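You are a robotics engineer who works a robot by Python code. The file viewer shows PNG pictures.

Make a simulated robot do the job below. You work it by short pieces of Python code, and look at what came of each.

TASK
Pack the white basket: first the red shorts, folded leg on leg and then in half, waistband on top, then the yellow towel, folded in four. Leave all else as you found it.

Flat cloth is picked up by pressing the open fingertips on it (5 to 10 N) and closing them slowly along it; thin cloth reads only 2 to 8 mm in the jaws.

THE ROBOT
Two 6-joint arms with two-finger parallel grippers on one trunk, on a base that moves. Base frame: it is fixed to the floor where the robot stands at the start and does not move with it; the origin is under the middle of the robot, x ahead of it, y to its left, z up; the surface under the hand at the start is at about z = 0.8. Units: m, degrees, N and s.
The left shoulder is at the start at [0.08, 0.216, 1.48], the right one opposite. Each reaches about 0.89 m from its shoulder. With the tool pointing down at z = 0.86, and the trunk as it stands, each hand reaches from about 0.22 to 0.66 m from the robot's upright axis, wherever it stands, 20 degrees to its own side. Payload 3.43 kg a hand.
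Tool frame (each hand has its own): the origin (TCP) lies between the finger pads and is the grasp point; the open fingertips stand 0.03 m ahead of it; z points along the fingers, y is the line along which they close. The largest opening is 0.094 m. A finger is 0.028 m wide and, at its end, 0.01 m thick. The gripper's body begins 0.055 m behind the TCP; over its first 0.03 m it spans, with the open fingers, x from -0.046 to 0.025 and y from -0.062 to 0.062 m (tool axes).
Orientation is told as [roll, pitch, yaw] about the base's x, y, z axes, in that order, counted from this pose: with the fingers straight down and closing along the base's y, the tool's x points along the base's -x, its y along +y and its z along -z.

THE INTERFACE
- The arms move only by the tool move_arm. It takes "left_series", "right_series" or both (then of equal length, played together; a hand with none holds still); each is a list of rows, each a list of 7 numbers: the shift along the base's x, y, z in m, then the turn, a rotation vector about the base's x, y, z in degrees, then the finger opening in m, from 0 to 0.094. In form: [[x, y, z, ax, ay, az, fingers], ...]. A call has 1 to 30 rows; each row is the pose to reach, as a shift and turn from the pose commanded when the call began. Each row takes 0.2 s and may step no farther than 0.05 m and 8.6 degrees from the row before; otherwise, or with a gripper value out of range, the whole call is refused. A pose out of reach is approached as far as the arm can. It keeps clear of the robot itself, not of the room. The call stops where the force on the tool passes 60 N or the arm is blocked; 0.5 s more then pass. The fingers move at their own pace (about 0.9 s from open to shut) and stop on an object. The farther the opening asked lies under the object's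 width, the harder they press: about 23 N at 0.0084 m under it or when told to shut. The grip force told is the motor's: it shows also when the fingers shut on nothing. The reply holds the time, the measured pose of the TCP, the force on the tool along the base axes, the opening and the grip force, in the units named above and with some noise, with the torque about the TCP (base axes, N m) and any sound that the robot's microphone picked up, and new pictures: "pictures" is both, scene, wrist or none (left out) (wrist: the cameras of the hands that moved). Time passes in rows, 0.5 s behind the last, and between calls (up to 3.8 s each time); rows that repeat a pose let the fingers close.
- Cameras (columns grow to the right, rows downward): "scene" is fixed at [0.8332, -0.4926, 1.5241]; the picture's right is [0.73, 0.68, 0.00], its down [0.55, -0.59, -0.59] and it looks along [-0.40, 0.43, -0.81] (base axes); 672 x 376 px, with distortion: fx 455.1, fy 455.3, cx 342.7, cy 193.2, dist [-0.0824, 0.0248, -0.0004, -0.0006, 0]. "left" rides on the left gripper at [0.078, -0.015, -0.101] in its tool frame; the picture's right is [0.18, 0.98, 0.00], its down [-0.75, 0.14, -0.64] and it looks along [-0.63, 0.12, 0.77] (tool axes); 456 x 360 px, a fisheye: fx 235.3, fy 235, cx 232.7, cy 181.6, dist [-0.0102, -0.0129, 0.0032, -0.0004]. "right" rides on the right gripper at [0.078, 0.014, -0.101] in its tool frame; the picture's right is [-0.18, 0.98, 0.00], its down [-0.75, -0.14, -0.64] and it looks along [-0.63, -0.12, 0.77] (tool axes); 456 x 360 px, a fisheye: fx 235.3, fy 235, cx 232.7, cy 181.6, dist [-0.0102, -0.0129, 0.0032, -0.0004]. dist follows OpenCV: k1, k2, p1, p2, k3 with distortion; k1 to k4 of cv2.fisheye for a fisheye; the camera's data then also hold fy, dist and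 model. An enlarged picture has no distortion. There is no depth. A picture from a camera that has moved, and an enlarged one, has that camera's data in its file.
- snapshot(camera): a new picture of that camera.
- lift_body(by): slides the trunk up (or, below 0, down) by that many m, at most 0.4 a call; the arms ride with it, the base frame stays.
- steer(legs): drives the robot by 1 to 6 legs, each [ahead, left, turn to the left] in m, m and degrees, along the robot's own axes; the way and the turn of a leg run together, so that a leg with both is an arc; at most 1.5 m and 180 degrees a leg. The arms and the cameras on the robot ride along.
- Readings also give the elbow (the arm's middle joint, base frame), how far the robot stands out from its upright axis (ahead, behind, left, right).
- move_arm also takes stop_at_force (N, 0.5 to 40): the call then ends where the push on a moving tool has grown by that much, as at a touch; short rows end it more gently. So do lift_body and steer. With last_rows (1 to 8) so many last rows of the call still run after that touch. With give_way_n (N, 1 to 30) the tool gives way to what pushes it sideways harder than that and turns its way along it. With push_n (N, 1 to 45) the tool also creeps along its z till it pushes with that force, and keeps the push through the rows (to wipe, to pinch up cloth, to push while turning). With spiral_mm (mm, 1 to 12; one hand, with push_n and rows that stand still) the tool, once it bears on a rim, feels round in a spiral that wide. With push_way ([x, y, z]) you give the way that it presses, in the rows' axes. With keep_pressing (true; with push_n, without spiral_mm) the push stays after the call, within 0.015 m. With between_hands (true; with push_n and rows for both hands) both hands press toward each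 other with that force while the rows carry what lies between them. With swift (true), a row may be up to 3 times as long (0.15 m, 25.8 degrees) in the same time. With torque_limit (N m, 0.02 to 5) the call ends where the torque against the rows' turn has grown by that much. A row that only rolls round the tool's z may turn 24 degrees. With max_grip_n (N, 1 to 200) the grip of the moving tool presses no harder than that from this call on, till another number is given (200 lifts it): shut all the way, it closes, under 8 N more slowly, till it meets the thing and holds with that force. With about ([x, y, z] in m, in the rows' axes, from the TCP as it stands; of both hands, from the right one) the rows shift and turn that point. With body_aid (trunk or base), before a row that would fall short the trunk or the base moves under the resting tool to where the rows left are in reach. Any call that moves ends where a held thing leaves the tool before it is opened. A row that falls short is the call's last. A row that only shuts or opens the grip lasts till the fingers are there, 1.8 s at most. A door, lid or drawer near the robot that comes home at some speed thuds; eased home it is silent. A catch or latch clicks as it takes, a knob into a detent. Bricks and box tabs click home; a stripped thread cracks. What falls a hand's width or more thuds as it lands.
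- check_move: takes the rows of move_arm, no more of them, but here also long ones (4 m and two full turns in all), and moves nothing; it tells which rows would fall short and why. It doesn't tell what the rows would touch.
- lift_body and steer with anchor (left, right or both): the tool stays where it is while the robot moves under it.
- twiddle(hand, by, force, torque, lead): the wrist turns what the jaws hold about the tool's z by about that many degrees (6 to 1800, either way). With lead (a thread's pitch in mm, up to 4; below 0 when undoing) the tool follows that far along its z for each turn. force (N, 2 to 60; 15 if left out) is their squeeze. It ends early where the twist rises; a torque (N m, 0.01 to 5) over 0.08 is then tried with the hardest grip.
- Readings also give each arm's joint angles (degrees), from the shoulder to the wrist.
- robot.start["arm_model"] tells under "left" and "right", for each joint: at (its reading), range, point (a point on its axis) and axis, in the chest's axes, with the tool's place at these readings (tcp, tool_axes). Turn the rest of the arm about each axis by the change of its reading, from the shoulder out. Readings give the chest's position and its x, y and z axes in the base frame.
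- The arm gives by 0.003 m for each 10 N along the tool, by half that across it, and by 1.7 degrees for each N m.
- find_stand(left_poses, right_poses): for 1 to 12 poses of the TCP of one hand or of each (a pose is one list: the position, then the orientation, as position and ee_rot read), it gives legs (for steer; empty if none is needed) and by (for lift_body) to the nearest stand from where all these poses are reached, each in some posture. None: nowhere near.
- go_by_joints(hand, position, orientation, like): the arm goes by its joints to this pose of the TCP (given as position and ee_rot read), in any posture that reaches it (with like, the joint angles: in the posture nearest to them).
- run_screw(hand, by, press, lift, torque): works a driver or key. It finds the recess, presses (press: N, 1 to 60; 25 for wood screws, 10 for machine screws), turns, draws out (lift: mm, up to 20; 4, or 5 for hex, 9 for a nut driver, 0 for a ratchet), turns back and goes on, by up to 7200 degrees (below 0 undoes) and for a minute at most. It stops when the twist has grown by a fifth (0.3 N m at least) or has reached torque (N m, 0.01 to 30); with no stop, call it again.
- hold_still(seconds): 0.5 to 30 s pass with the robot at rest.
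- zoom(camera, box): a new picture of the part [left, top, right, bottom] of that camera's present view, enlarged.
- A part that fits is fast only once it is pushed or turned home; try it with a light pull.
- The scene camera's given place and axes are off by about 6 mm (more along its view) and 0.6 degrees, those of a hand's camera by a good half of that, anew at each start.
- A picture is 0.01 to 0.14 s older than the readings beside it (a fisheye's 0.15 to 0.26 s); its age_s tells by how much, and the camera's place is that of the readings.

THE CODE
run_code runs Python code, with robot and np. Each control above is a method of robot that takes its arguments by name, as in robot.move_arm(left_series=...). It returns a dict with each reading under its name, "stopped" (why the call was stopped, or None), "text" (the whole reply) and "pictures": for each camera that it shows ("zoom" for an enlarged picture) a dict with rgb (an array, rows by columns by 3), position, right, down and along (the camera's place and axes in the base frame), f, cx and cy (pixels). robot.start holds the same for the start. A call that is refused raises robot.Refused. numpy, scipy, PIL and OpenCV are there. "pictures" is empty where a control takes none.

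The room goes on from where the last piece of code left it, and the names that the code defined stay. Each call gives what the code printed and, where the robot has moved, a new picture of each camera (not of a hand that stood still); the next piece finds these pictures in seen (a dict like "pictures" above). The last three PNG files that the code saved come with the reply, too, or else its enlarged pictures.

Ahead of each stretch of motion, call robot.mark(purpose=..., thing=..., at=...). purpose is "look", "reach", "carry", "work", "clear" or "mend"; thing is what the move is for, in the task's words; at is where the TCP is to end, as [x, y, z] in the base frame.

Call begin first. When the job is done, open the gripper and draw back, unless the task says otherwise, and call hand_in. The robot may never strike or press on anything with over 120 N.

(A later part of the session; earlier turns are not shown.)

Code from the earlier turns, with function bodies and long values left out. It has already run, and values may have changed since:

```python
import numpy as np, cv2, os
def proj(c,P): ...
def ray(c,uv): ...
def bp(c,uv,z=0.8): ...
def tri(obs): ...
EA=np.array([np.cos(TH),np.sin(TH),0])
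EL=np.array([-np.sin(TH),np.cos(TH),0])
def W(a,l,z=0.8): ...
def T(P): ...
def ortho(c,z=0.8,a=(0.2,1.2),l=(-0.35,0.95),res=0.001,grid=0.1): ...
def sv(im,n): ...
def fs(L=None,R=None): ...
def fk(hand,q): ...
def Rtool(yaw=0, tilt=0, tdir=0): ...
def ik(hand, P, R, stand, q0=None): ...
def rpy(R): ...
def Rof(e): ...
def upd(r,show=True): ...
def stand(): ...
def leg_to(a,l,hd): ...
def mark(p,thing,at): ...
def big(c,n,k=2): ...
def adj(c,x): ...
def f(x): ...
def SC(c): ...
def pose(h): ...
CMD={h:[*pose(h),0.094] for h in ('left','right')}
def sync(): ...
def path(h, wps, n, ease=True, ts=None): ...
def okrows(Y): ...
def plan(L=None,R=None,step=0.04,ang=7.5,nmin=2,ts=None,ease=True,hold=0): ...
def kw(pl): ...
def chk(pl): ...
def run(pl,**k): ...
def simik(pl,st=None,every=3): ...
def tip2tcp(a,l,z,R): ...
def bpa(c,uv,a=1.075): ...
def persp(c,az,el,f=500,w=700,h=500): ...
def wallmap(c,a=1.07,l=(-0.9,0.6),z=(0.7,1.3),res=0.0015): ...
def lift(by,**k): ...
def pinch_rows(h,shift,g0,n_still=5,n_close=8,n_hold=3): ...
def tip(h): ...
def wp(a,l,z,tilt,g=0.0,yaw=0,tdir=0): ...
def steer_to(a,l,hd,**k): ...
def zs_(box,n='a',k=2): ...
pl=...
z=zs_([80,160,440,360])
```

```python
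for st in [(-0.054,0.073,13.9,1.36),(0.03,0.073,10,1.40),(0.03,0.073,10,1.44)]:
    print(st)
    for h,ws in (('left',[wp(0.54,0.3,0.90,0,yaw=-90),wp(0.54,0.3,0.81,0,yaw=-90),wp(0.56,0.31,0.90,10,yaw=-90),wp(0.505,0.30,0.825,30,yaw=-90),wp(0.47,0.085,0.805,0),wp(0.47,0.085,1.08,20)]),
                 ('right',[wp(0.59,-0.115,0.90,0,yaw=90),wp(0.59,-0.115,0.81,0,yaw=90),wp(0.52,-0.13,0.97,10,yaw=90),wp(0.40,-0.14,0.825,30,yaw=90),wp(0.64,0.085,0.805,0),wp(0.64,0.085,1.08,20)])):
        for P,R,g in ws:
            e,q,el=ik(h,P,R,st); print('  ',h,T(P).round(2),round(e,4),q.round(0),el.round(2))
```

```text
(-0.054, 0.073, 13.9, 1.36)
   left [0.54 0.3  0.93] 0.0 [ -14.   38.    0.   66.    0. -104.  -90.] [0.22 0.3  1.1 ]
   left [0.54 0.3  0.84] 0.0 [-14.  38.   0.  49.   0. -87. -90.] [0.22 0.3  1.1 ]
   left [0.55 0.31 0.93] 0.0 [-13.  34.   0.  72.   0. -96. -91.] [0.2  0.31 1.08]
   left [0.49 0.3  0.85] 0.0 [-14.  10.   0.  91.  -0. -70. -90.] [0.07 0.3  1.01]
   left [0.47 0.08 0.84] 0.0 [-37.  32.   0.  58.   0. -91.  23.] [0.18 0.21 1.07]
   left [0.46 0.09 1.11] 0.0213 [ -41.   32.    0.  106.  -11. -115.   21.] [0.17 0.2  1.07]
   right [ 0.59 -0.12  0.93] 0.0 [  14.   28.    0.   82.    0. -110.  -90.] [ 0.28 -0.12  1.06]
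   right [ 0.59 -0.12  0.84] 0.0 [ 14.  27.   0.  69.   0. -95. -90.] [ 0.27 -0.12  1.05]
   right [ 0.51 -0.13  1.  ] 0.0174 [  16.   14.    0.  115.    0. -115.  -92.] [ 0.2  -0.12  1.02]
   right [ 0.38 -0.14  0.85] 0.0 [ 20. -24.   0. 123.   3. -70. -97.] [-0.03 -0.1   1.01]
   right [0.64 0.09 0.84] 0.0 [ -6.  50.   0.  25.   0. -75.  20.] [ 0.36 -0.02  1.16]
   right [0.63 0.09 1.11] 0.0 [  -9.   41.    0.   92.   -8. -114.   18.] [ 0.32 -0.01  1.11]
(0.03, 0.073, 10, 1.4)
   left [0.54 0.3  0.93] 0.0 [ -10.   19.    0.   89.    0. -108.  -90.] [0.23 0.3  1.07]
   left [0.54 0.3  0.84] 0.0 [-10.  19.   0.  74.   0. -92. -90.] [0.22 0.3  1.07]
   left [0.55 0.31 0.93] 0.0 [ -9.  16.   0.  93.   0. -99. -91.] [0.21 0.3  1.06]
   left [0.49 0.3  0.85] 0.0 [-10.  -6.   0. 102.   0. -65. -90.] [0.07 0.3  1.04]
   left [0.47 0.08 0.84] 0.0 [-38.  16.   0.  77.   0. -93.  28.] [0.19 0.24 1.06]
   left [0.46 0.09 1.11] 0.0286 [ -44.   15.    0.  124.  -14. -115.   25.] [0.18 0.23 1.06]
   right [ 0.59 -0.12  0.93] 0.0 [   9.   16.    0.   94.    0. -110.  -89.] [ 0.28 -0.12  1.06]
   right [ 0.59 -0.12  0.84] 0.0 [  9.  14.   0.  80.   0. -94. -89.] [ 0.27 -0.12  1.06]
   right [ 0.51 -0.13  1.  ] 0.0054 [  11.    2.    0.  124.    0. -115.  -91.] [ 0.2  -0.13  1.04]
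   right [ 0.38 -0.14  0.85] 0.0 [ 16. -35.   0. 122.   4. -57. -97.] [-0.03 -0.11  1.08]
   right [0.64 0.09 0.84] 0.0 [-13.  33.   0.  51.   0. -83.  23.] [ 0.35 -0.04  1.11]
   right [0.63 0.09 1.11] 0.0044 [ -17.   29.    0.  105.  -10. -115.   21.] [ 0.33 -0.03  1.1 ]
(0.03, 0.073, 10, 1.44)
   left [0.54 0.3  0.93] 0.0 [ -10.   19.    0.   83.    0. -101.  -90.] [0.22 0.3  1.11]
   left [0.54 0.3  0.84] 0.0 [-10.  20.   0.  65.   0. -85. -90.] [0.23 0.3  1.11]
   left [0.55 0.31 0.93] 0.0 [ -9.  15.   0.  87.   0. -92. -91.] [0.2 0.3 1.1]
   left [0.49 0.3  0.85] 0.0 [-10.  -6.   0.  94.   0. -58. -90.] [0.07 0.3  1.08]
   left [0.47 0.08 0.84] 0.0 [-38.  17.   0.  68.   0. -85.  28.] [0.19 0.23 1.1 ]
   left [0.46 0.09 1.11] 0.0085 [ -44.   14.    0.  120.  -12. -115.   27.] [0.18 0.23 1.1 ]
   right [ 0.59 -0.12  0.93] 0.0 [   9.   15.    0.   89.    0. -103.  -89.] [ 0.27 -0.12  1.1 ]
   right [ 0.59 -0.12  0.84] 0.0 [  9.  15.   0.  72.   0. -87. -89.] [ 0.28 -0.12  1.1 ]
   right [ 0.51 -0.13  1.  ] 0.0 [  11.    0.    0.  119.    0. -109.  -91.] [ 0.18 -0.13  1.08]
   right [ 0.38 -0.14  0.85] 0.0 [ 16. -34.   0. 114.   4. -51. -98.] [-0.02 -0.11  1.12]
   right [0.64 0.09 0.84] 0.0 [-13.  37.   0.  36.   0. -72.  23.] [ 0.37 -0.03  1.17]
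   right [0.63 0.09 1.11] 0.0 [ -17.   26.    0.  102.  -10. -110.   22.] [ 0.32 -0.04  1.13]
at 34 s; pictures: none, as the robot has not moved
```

```python
def go(pl,force=False,**k):
    t=robot.check_move(**kw(pl))['text']
    if 'every row is in reach' not in t and not force:
        print('NOT RUN:',t); raise RuntimeError('reach')
    return run(pl,**k)
mark('mend','red shorts, top leg corners',(0.59,-0.115,0.84))
r=lift(0.20)
r=steer_to(0.03,0.073,10)
pl=plan([wp(0.535,0.295,0.895,0,0.045,yaw=-90)],[wp(0.585,-0.115,0.895,0,0.045,yaw=85)])
r=go(pl)
```

```text
t=37.3 stopped=None
 left: T=[0.4628, 0.2918, 1.1728] rpy=[-0.1, -61.9, -42.0] F=[0.3, -1.7, -2.9] w=0.0594 g=0.0 q=[-15.9, 2.2, 0.0, 130.8, -1.7, -71.2, 1.4] el=[0.02, 0.3, 1.08]
 right: T=[0.4366, -0.1283, 1.1512] rpy=[0.5, -67.1, -42.5] F=[0.5, -2.5, -2.3] w=0.0595 g=0.1 q=[18.2, -24.9, 0.0, 146.6, 4.9, -54.7, -4.3] el=[-0.04, -0.11, 1.1]
 stand=[-0.054, 0.073, 13.9, 1.44] []
leg [ 0.082 -0.017 -3.9  ]
t=39.2 stopped=None
 left: T=[0.5612, 0.2561, 1.1726] rpy=[-0.1, -61.9, -45.9] F=[-0.6, -1.6, -1.5] w=0.0594 g=0.0 q=[-15.9, 2.3, 0.0, 130.8, -1.7, -71.2, 1.5] el=[0.12, 0.3, 1.08]
 right: T=[0.5059, -0.161, 1.1511] rpy=[0.6, -67.0, -46.4] F=[2.8, 1.1, 0.4] w=0.0595 g=0.1 q=[18.2, -24.9, 0.0, 146.6, 4.9, -54.8, -4.3] el=[0.03, -0.11, 1.1]
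 stand=[0.032, 0.072, 10.1, 1.44] []
t=43.5 stopped=None
 left: T=[0.5344, 0.2954, 0.925] rpy=[-0.2, 0.0, -131.8] F=[0.9, 0.2, 0.5] w=0.0454 g=0.1 q=[-10.7, 17.4, 0.0, 83.7, 0.0, -101.3, -89.1] el=[0.22, 0.3, 1.11]
 right: T=[0.5843, -0.1152, 0.9252] rpy=[0.1, 0.0, 43.0] F=[0.4, -0.4, 0.1] w=0.0454 g=0.1 q=[8.9, 13.2, 0.0, 89.7, 0.0, -102.9, -83.9] el=[0.27, -0.12, 1.1]
 stand=[0.032, 0.072, 10.1, 1.44] ["left joints allow a turn about the tool's z of: [80.0, -260.0]", "right joints allow a turn about the tool's z of: [250.0, -80.0]"]
at 43 s; pictures: scene, right, left
```

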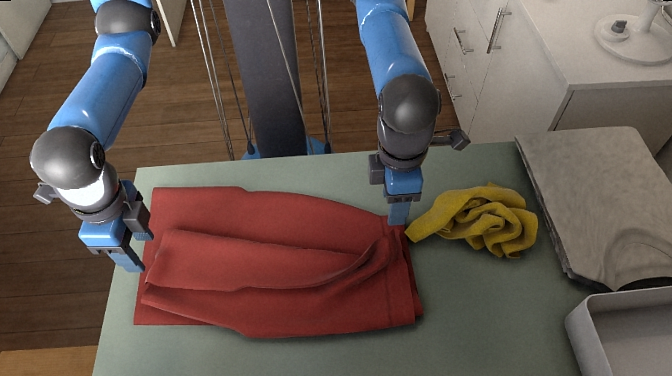

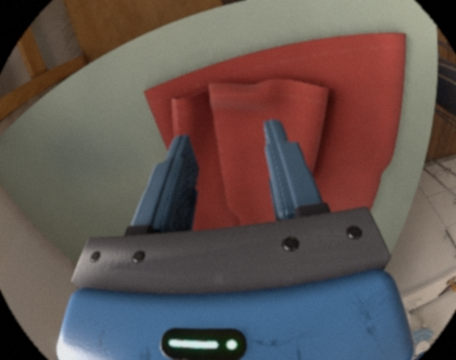

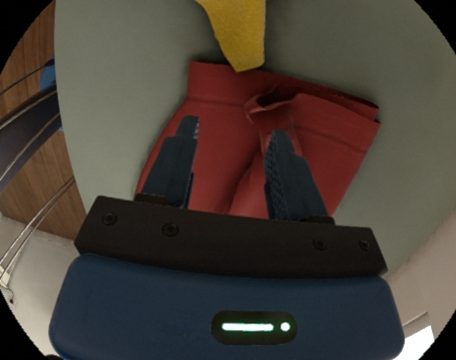

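```python
zprev=z
z4r=robot.zoom(camera='right',box=[140,20,340,200])['pictures']['zoom']
z4l=robot.zoom(camera='left',box=[170,30,390,200])['pictures']['zoom']
big(z4r,'a');big(z4l,'b')
z4s=zs_([330,190,440,300],'c')
```

```text
at 43 s; pictures: a.png, b.png, c.png
```

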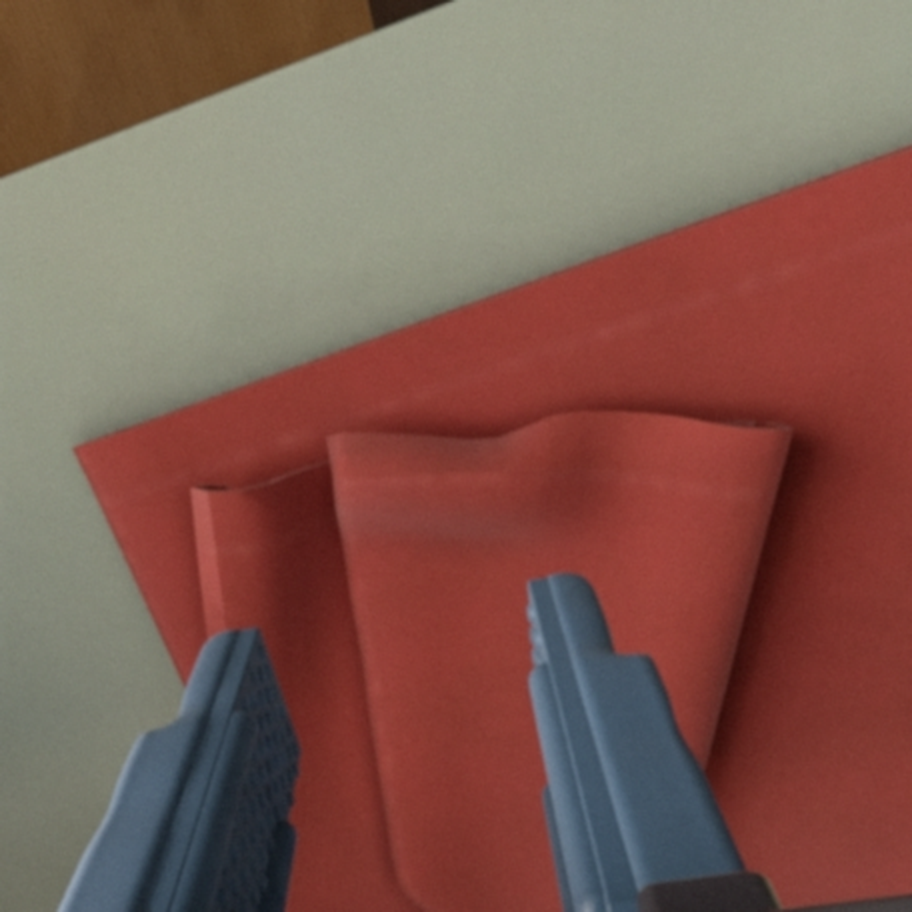

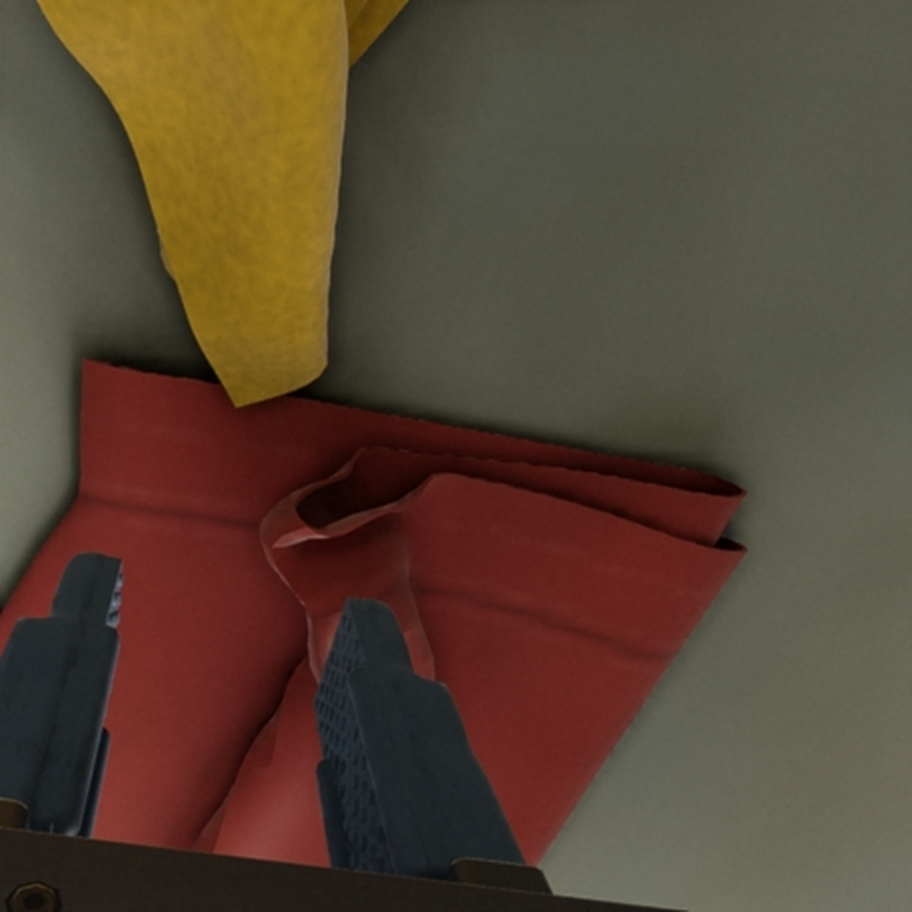

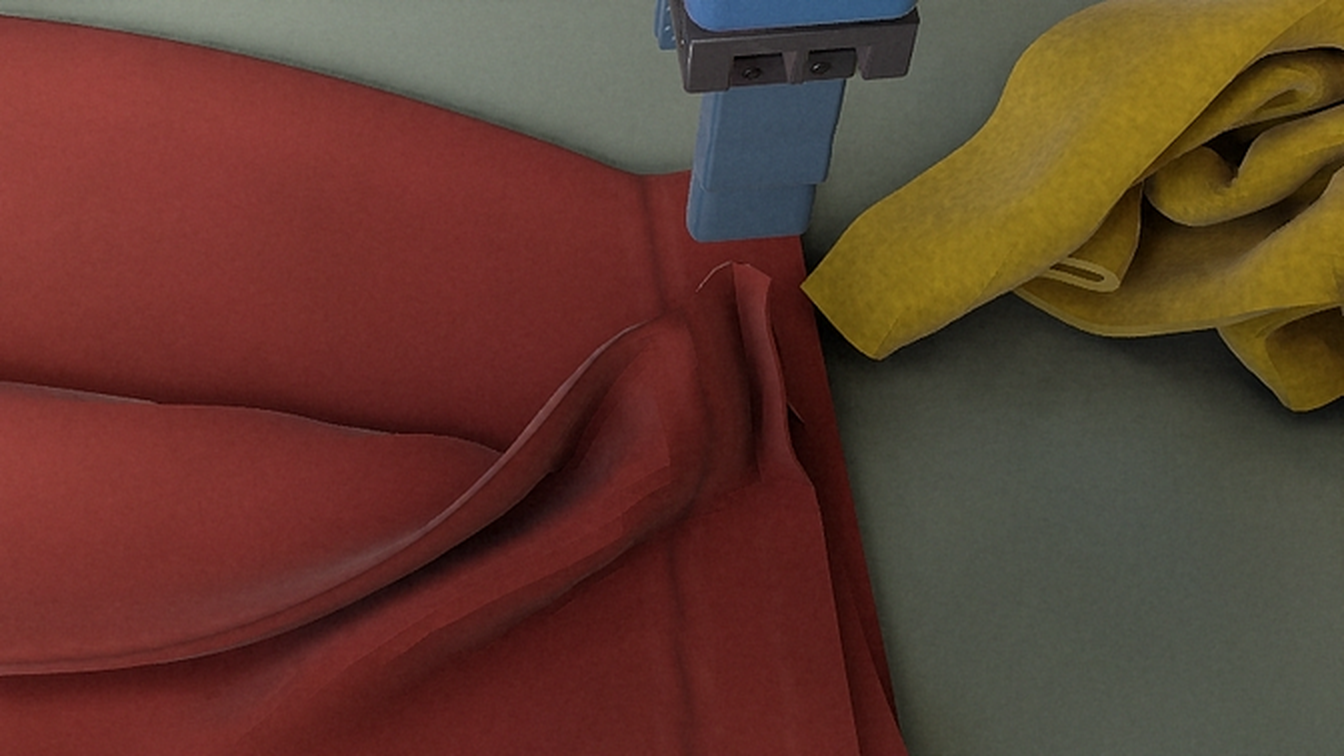

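```python
def tr(name,*obs):
    P,e=tri([(c,(u/2-0.25,v/2-0.25)) for c,(u,v) in obs]); print(name,T(P).round(4),[x.tolist() for x in e]); return P
tr('flap corner',(z4r,(327,436)),(zprev,(258,456)))
tr('top inseam corner',(z4r,(191,487)),(zprev,(241,530)))
tr('bottom inseam corner',(z4r,(74,448)),(zprev,(210,614)))
tr('nose',(z4r,(792,428)),(zprev,(345,256)))
tr('waist corner top',(z4l,(275,545)),(z4s,(735,262)))
tr('waist corner 2',(z4l,(300,493)),(z4s,(770,278)))
tr('waist kink',(z4l,(432,476)),(z4s,(812,485)))
tr('towel corner',(z4l,(236,407)),(z4s,(803,287)))
tr('waist bottom corner',(z4l,(84,358)),(zprev,(1199,200)))
tr('fold outer',(z4l,(746,550)),(zprev,(1248,595)))
tr('fold inner',(z4l,(746,492)),(zprev,(1280,568)))
sv(ortho(z4r,z=0.815,a=(0.45,0.72),l=(-0.22,0.05),res=0.0004,grid=0.02),'a')
sv(ortho(z4l,z=0.82,a=(0.45,0.72),l=(0.15,0.42),res=0.0004,grid=0.02),'b')
```

```text
flap corner [ 0.5986 -0.14    0.8205] [[1.3, 0.7], [-0.6, 0.6]]
top inseam corner [ 0.6353 -0.1393  0.8235] [[-0.8, -0.5], [0.4, -0.2]]
bottom inseam corner [ 0.6665 -0.1529  0.807 ] [[-2.1, -1.3], [1.2, -0.7]]
nose [ 0.4925 -0.1135  0.8233] [[-1.2, -0.3], [0.2, -0.4]]
waist corner top [0.5457 0.2982 0.8453] [[-4.0, 3.8], [4.7, 3.2]]
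waist corner 2 [0.5489 0.3092 0.8393] [[-6.7, 7.1], [8.5, 4.8]]
waist kink [0.5928 0.3142 0.8111] [[-3.9, 4.3], [5.8, 2.4]]
towel corner [0.5311 0.3216 0.8062] [[-2.7, 3.2], [3.8, 2.1]]
waist bottom corner [0.4851 0.324  0.7976] [[-3.1, 3.4], [2.0, 1.5]]
fold outer [0.702  0.3109 0.8107] [[-4.7, 4.0], [3.6, 0.9]]
fold inner [0.6906 0.3274 0.8097] [[-4.7, 4.2], [3.4, 0.7]]
at 43 s; pictures: a.png, b.png
```

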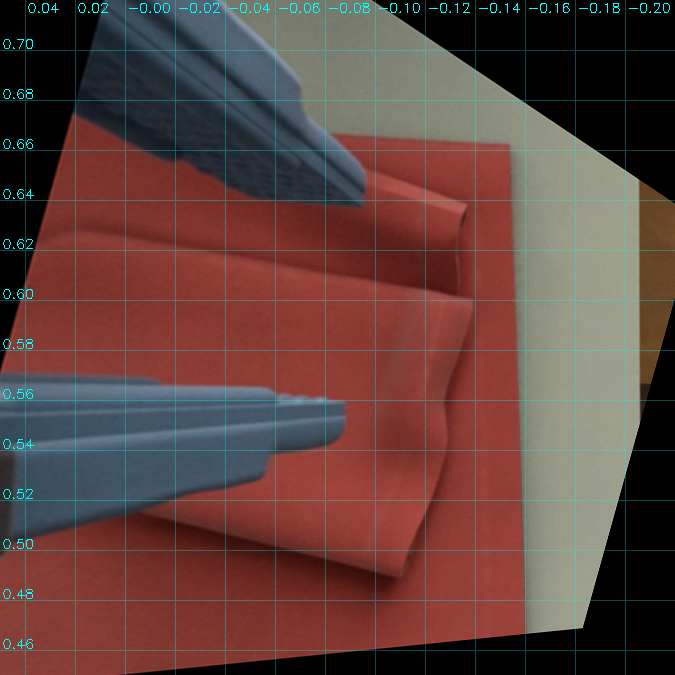

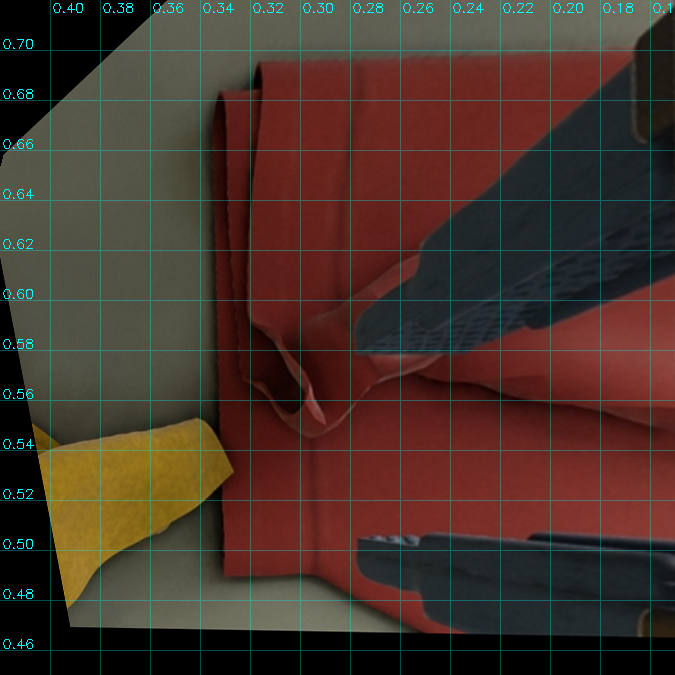

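```python
pl=plan([wp(0.560,0.290,0.820,0,0.055,yaw=-90)],[wp(0.588,-0.113,0.811,0,0.046,yaw=81)],step=0.02,hold=2)
r=go(pl,pictures='wrist')
```

```text
t=45.7 stopped=None
 left: T=[0.5587, 0.2906, 0.8504] rpy=[0.1, 0.0, -131.8] F=[1.5, 0.7, 1.5] w=0.0554 g=0.1 q=[-11.2, 22.5, 0.0, 62.6, 0.0, -85.0, -88.7] el=[0.24, 0.3, 1.12]
 right: T=[0.5877, -0.1129, 0.8414] rpy=[0.0, 0.0, 38.9] F=[-2.0, 0.0, 1.9] w=0.0454 g=0.1 q=[8.6, 14.2, 0.0, 73.1, 0.0, -87.4, -79.5] el=[0.27, -0.12, 1.1]
 stand=[0.032, 0.072, 10.1, 1.44] ["left joints allow a turn about the tool's z of: [80.0, -260.0]", "right joints allow a turn about the tool's z of: [250.0, -90.0]"]
at 46 s; pictures: scene, right, left
```

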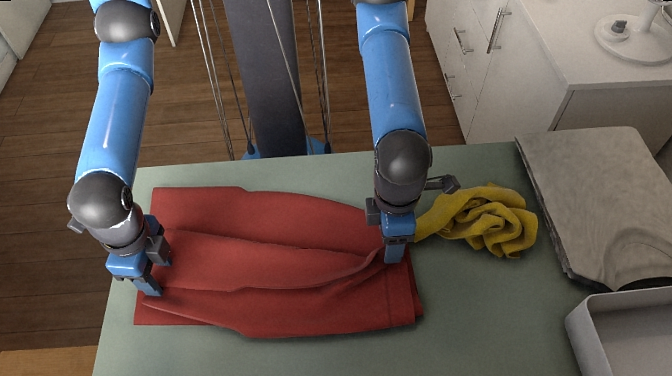

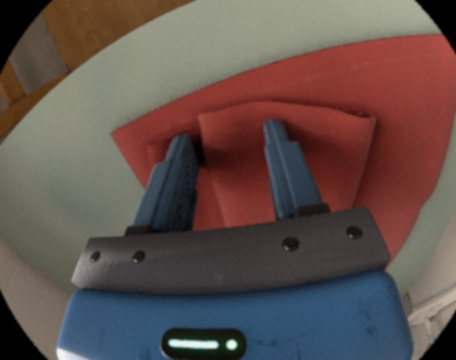

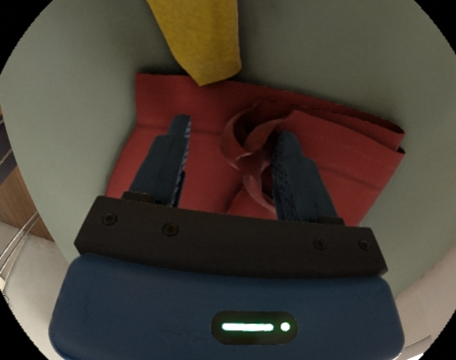

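```python
pl={'left':pinch_rows('left',0.002*EA,0.055,0,7,2),'right':pinch_rows('right',0.02*(-0.988*EA+0.156*EL),0.046,0,7,2)}
r=run(pl)
z4r=robot.zoom(camera='right',box=[140,50,320,200])['pictures']['zoom']
z4l=robot.zoom(camera='left',box=[150,50,330,200])['pictures']['zoom']
z=zs_([100,180,440,360],'c'); big(z4r,'a');big(z4l,'b')
```

```text
t=47.8 stopped=None
 left: T=[0.5607, 0.2904, 0.85] rpy=[0.0, -0.1, -131.8] F=[1.1, 1.2, 0.5] w=0.0033 g=22.8 q=[-11.2, 22.9, 0.0, 61.9, 0.1, -84.7, -88.7] el=[0.25, 0.3, 1.12]
 right: T=[0.5686, -0.1096, 0.8417] rpy=[0.1, 0.1, 38.9] F=[-2.1, 0.3, -0.5] w=0.0034 g=6.4 q=[8.0, 10.9, 0.0, 77.8, -0.1, -88.7, -78.8] el=[0.25, -0.12, 1.09]
 stand=[0.032, 0.072, 10.1, 1.44] ["left joints allow a turn about the tool's z of: [80.0, -260.0]", "right joints allow a turn about the tool's z of: [250.0, -90.0]"]
at 48 s; pictures: scene, right, left, c.png, a.png, b.png
```

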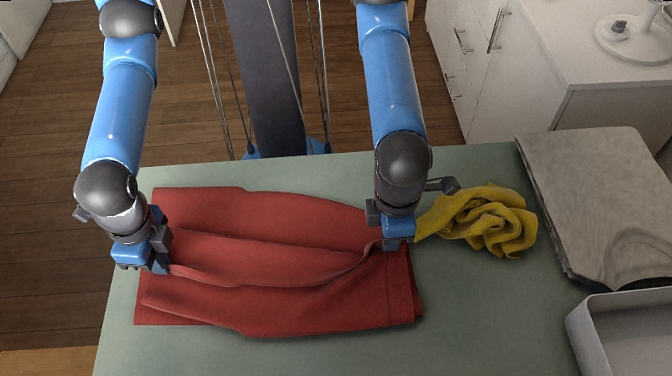

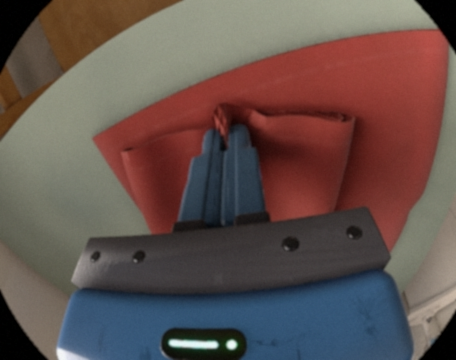

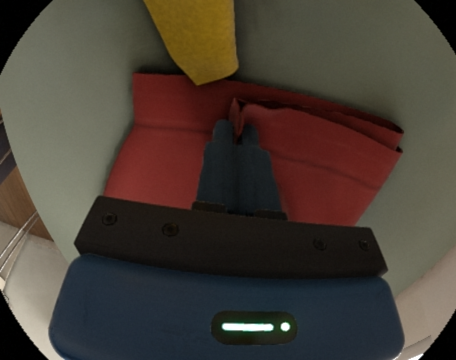

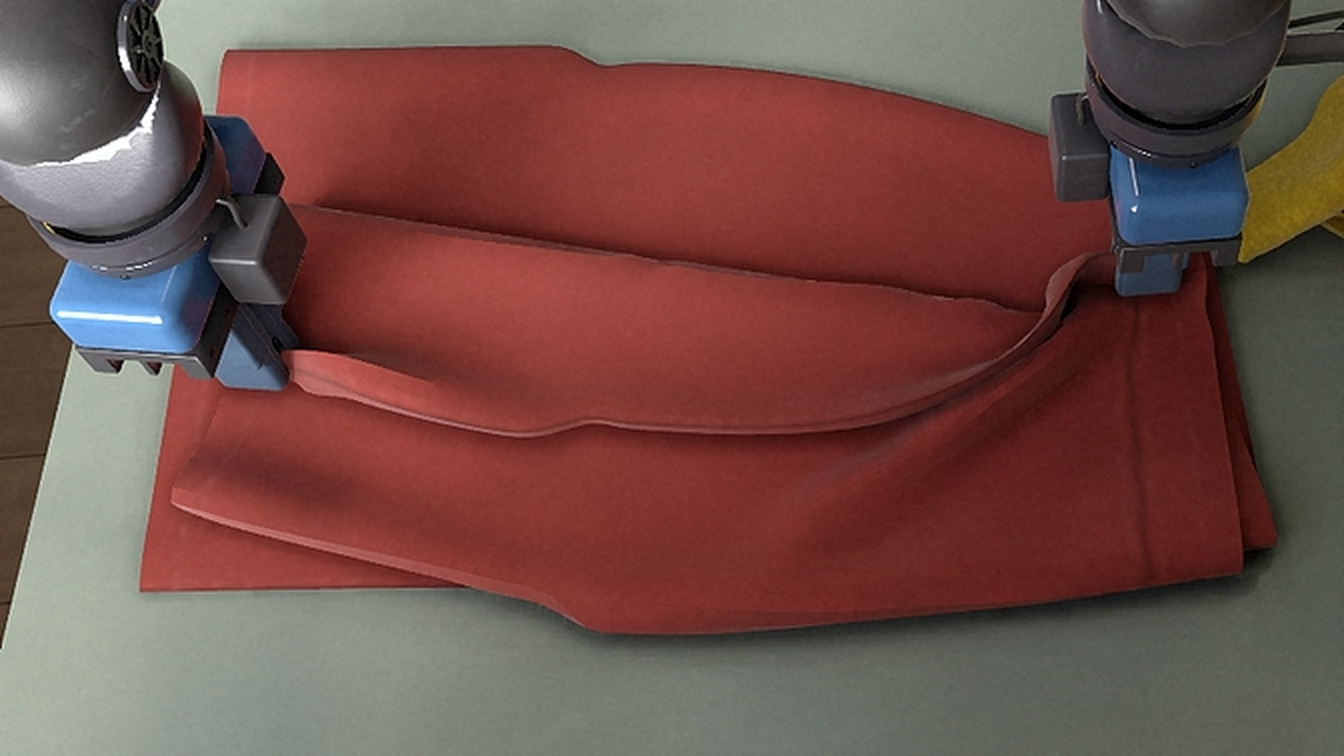

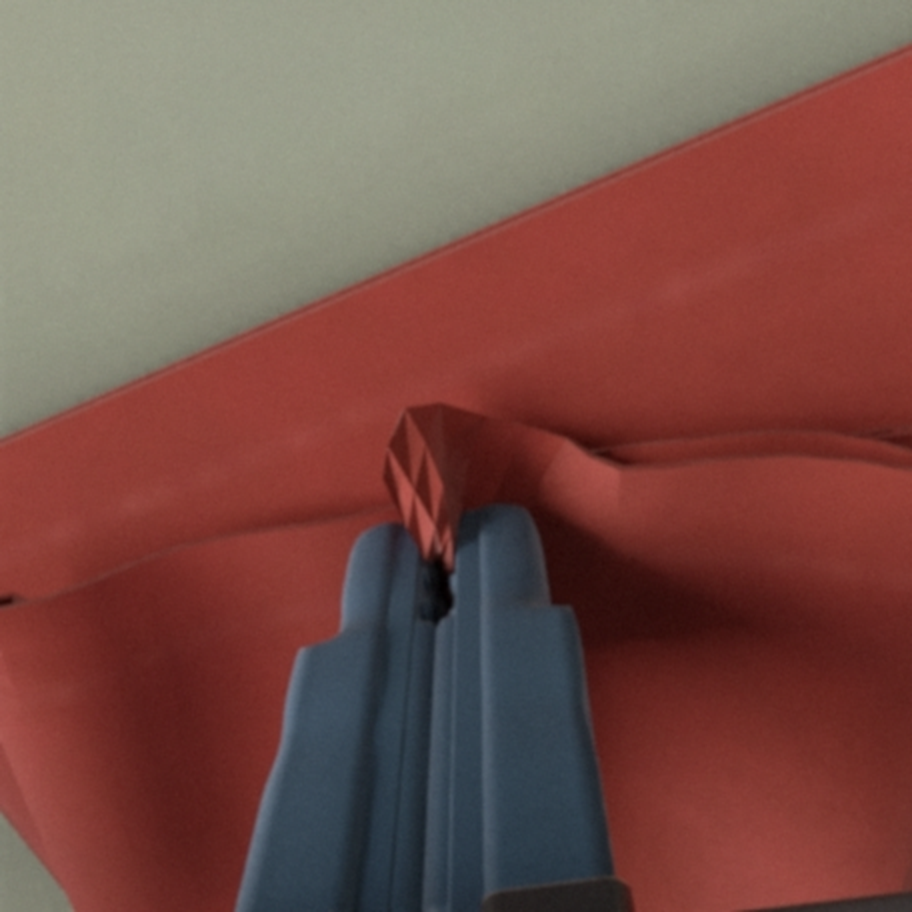

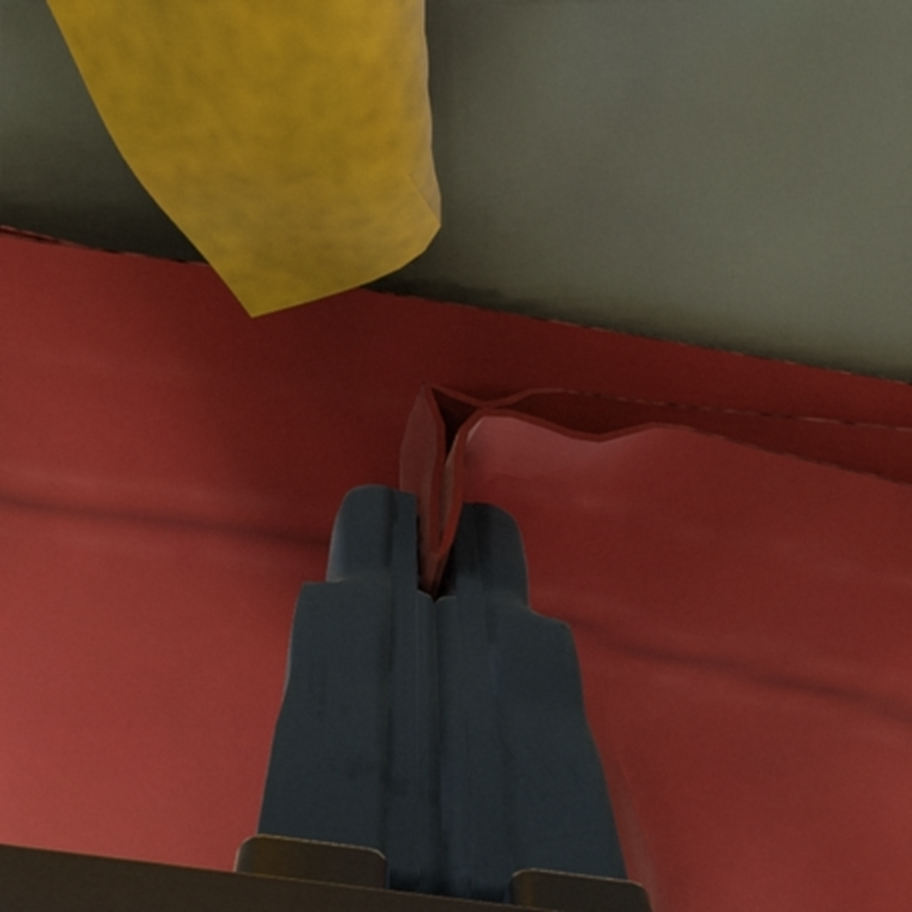

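```python
for h in CMD: CMD[h][2]=0.0
pl=plan([wp(0.572,0.297,0.875,8,yaw=-90),wp(0.572,0.300,0.905,20,yaw=-92),wp(0.545,0.300,0.875,32,yaw=-95)],
        [wp(0.545,-0.125,0.90,8,yaw=84),wp(0.535,-0.136,0.985,20,yaw=90),wp(0.455,-0.138,0.915,32,yaw=92)],step=0.03,ts=[0,0.3,0.62,1])
r=go(pl)
z=zs_([80,160,440,360])
sv(ortho(z,z=0.815,a=(0.3,0.8),l=(-0.3,0.5),grid=0.05),'b')
```

```text
t=51.3 stopped=None
 left: T=[0.5274, 0.2998, 0.9011] rpy=[31.7, 2.7, -136.2] F=[-1.1, -3.3, -1.7] w=0.0033 g=22.6 q=[-10.2, -1.5, 0.0, 97.9, -0.2, -64.6, -94.8] el=[0.1, 0.3, 1.08]
 right: T=[0.4382, -0.1378, 0.9403] rpy=[-32.2, 0.8, 49.7] F=[1.0, 0.4, -2.2] w=0.0032 g=7.0 q=[14.6, -28.0, 0.0, 126.6, 2.9, -66.4, -96.9] el=[0.01, -0.11, 1.1]
 stand=[0.032, 0.072, 10.1, 1.44] ["left joints allow a turn about the tool's z of: [70.0, -260.0]", "right joints allow a turn about the tool's z of: [270.0, -70.0]"]
at 51 s; pictures: scene, right, left, a.png, b.png
```

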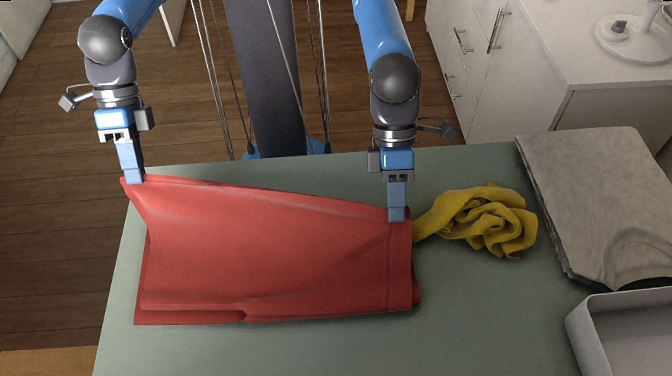

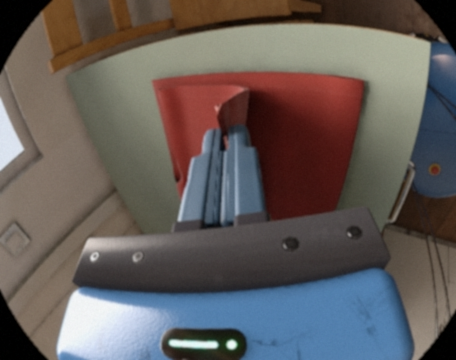

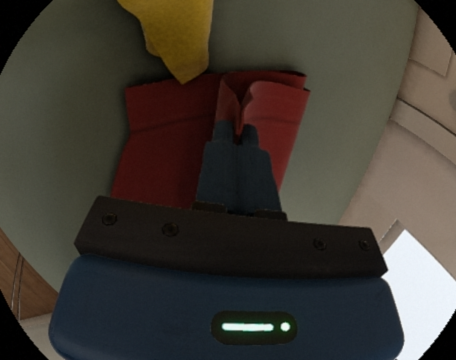

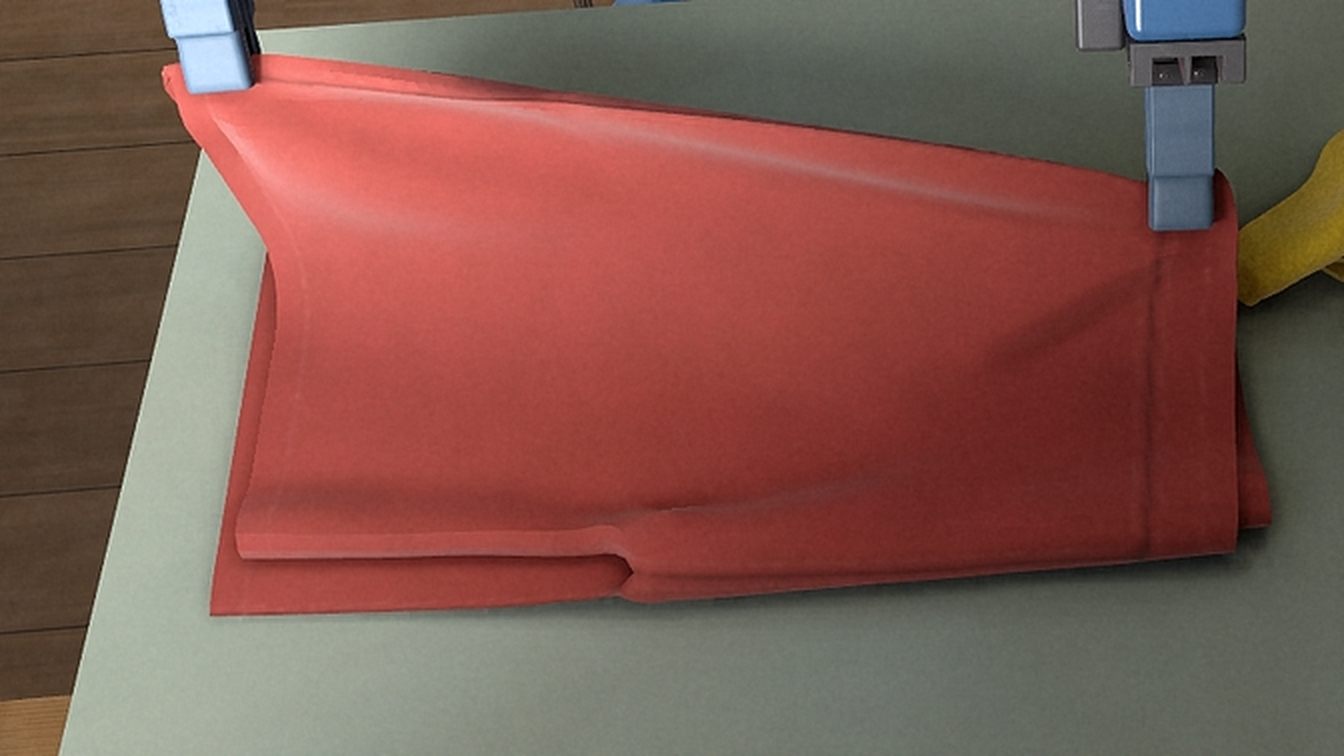

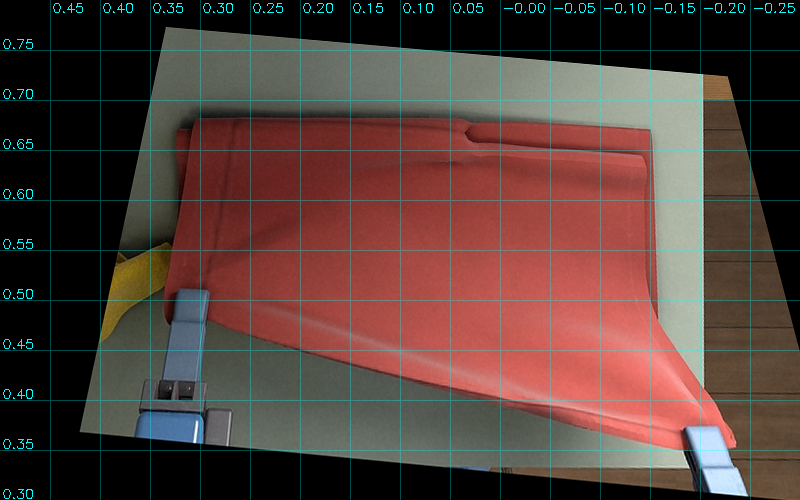

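```python
pl=plan([wp(0.528,0.299,0.826,38,yaw=-95)],[wp(0.420,-0.138,0.826,38,yaw=92)],step=0.025)
r=go(pl)
mark('clear','red shorts',(0.39,-0.13,0.92))
pl=plan([wp(0.505,0.297,0.85,36,0.04,yaw=-95),wp(0.49,0.29,0.90,28,0.05,yaw=-90)],[wp(0.398,-0.138,0.85,36,0.04,yaw=92),wp(0.40,-0.13,0.90,24,0.05,yaw=88)],step=0.03,ts=[0,0.4,1])
for h in pl:
    pl[h][:,6]=np.maximum(pl[h][:,6],0.035)
    pl[h]=np.vstack([[0,0,0,0,0,0,0.03],pl[h]])
r=go(pl)
z=zs_([80,160,440,360])
sv(ortho(z,z=0.812,a=(0.3,0.8),l=(-0.3,0.5),grid=0.05),'b')
```

```text
NOT RUN: right hand would fall short: row 5, 6 (row 5: the arm would meet the robot's body; short by 0.011 m and 1.0 degrees; the last pose is in reach with the trunk moved by 0.05 m; with body_aid the robot looks for a place from which the rows are in reach)
Traceback (most recent call last):
  File "code37", line 3, in <module>
    r=go(pl)
  File "code31", line 5, in go
    print('NOT RUN:',t); raise RuntimeError('reach')
                         ^^^^^^^^^^^^^^^^^^^^^^^^^^^
RuntimeError: reach
at 52 s; pictures: scene
```

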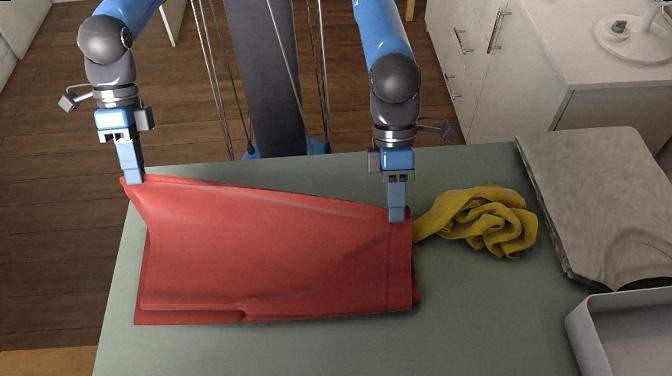

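```python
pl=plan([wp(0.528,0.299,0.826,36,yaw=-95)],[wp(0.420,-0.138,0.826,22,yaw=92)],step=0.025)
r=go(pl)
mark('clear','red shorts',(0.40,-0.13,0.92))
pl=plan([wp(0.508,0.297,0.85,32,0.04,yaw=-95),wp(0.495,0.29,0.90,22,0.05,yaw=-90)],[wp(0.402,-0.138,0.85,16,0.04,yaw=92),wp(0.405,-0.13,0.90,8,0.05,yaw=85)],step=0.03,ts=[0,0.4,1])
for h in pl:
    pl[h][:,6]=np.maximum(pl[h][:,6],0.035)
    pl[h]=np.vstack([[0,0,0,0,0,0,0.03],pl[h]])
r=go(pl)
z=zs_([80,160,440,360])
sv(ortho(z,z=0.812,a=(0.3,0.8),l=(-0.3,0.5),grid=0.05),'b')
```

```text
t=53.1 stopped=None
 left: T=[0.5088, 0.2992, 0.851] rpy=[35.6, 2.7, -136.3] F=[-1.7, -2.3, -0.1] w=0.0033 g=23.3 q=[-10.1, -5.5, 0.0, 91.6, 0.3, -50.4, -95.1] el=[0.08, 0.3, 1.08]
 right: T=[0.4089, -0.1373, 0.854] rpy=[-22.2, 0.5, 50.0] F=[1.8, 0.7, -1.2] w=0.0032 g=6.9 q=[14.5, -26.8, 0.0, 113.3, 2.2, -64.4, -97.1] el=[0.02, -0.11, 1.1]
 stand=[0.032, 0.072, 10.1, 1.44] ["left joints allow a turn about the tool's z of: [70.0, -260.0]", "right joints allow a turn about the tool's z of: [270.0, -70.0]"]
t=55.2 stopped=None
 left: T=[0.4828, 0.2904, 0.9285] rpy=[21.8, 0.1, -131.8] F=[0.4, -0.6, -2.1] w=0.0484 g=0.0 q=[-11.9, -3.2, 0.0, 107.5, -0.9, -82.5, -88.0] el=[0.09, 0.3, 1.08]
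 right: T=[0.4002, -0.1299, 0.9297] rpy=[-8.2, -0.6, 43.0] F=[0.0, -1.4, 0.1] w=0.0493 g=0.0 q=[11.4, -20.7, 0.0, 125.4, 0.0, -96.4, -86.3] el=[0.05, -0.12, 1.09]
 stand=[0.032, 0.072, 10.1, 1.44] ["left joints allow a turn about the tool's z of: [80.0, -260.0]", "right joints allow a turn about the tool's z of: [250.0, -80.0]"]
at 55 s; pictures: scene, right, left, a.png, b.png
```

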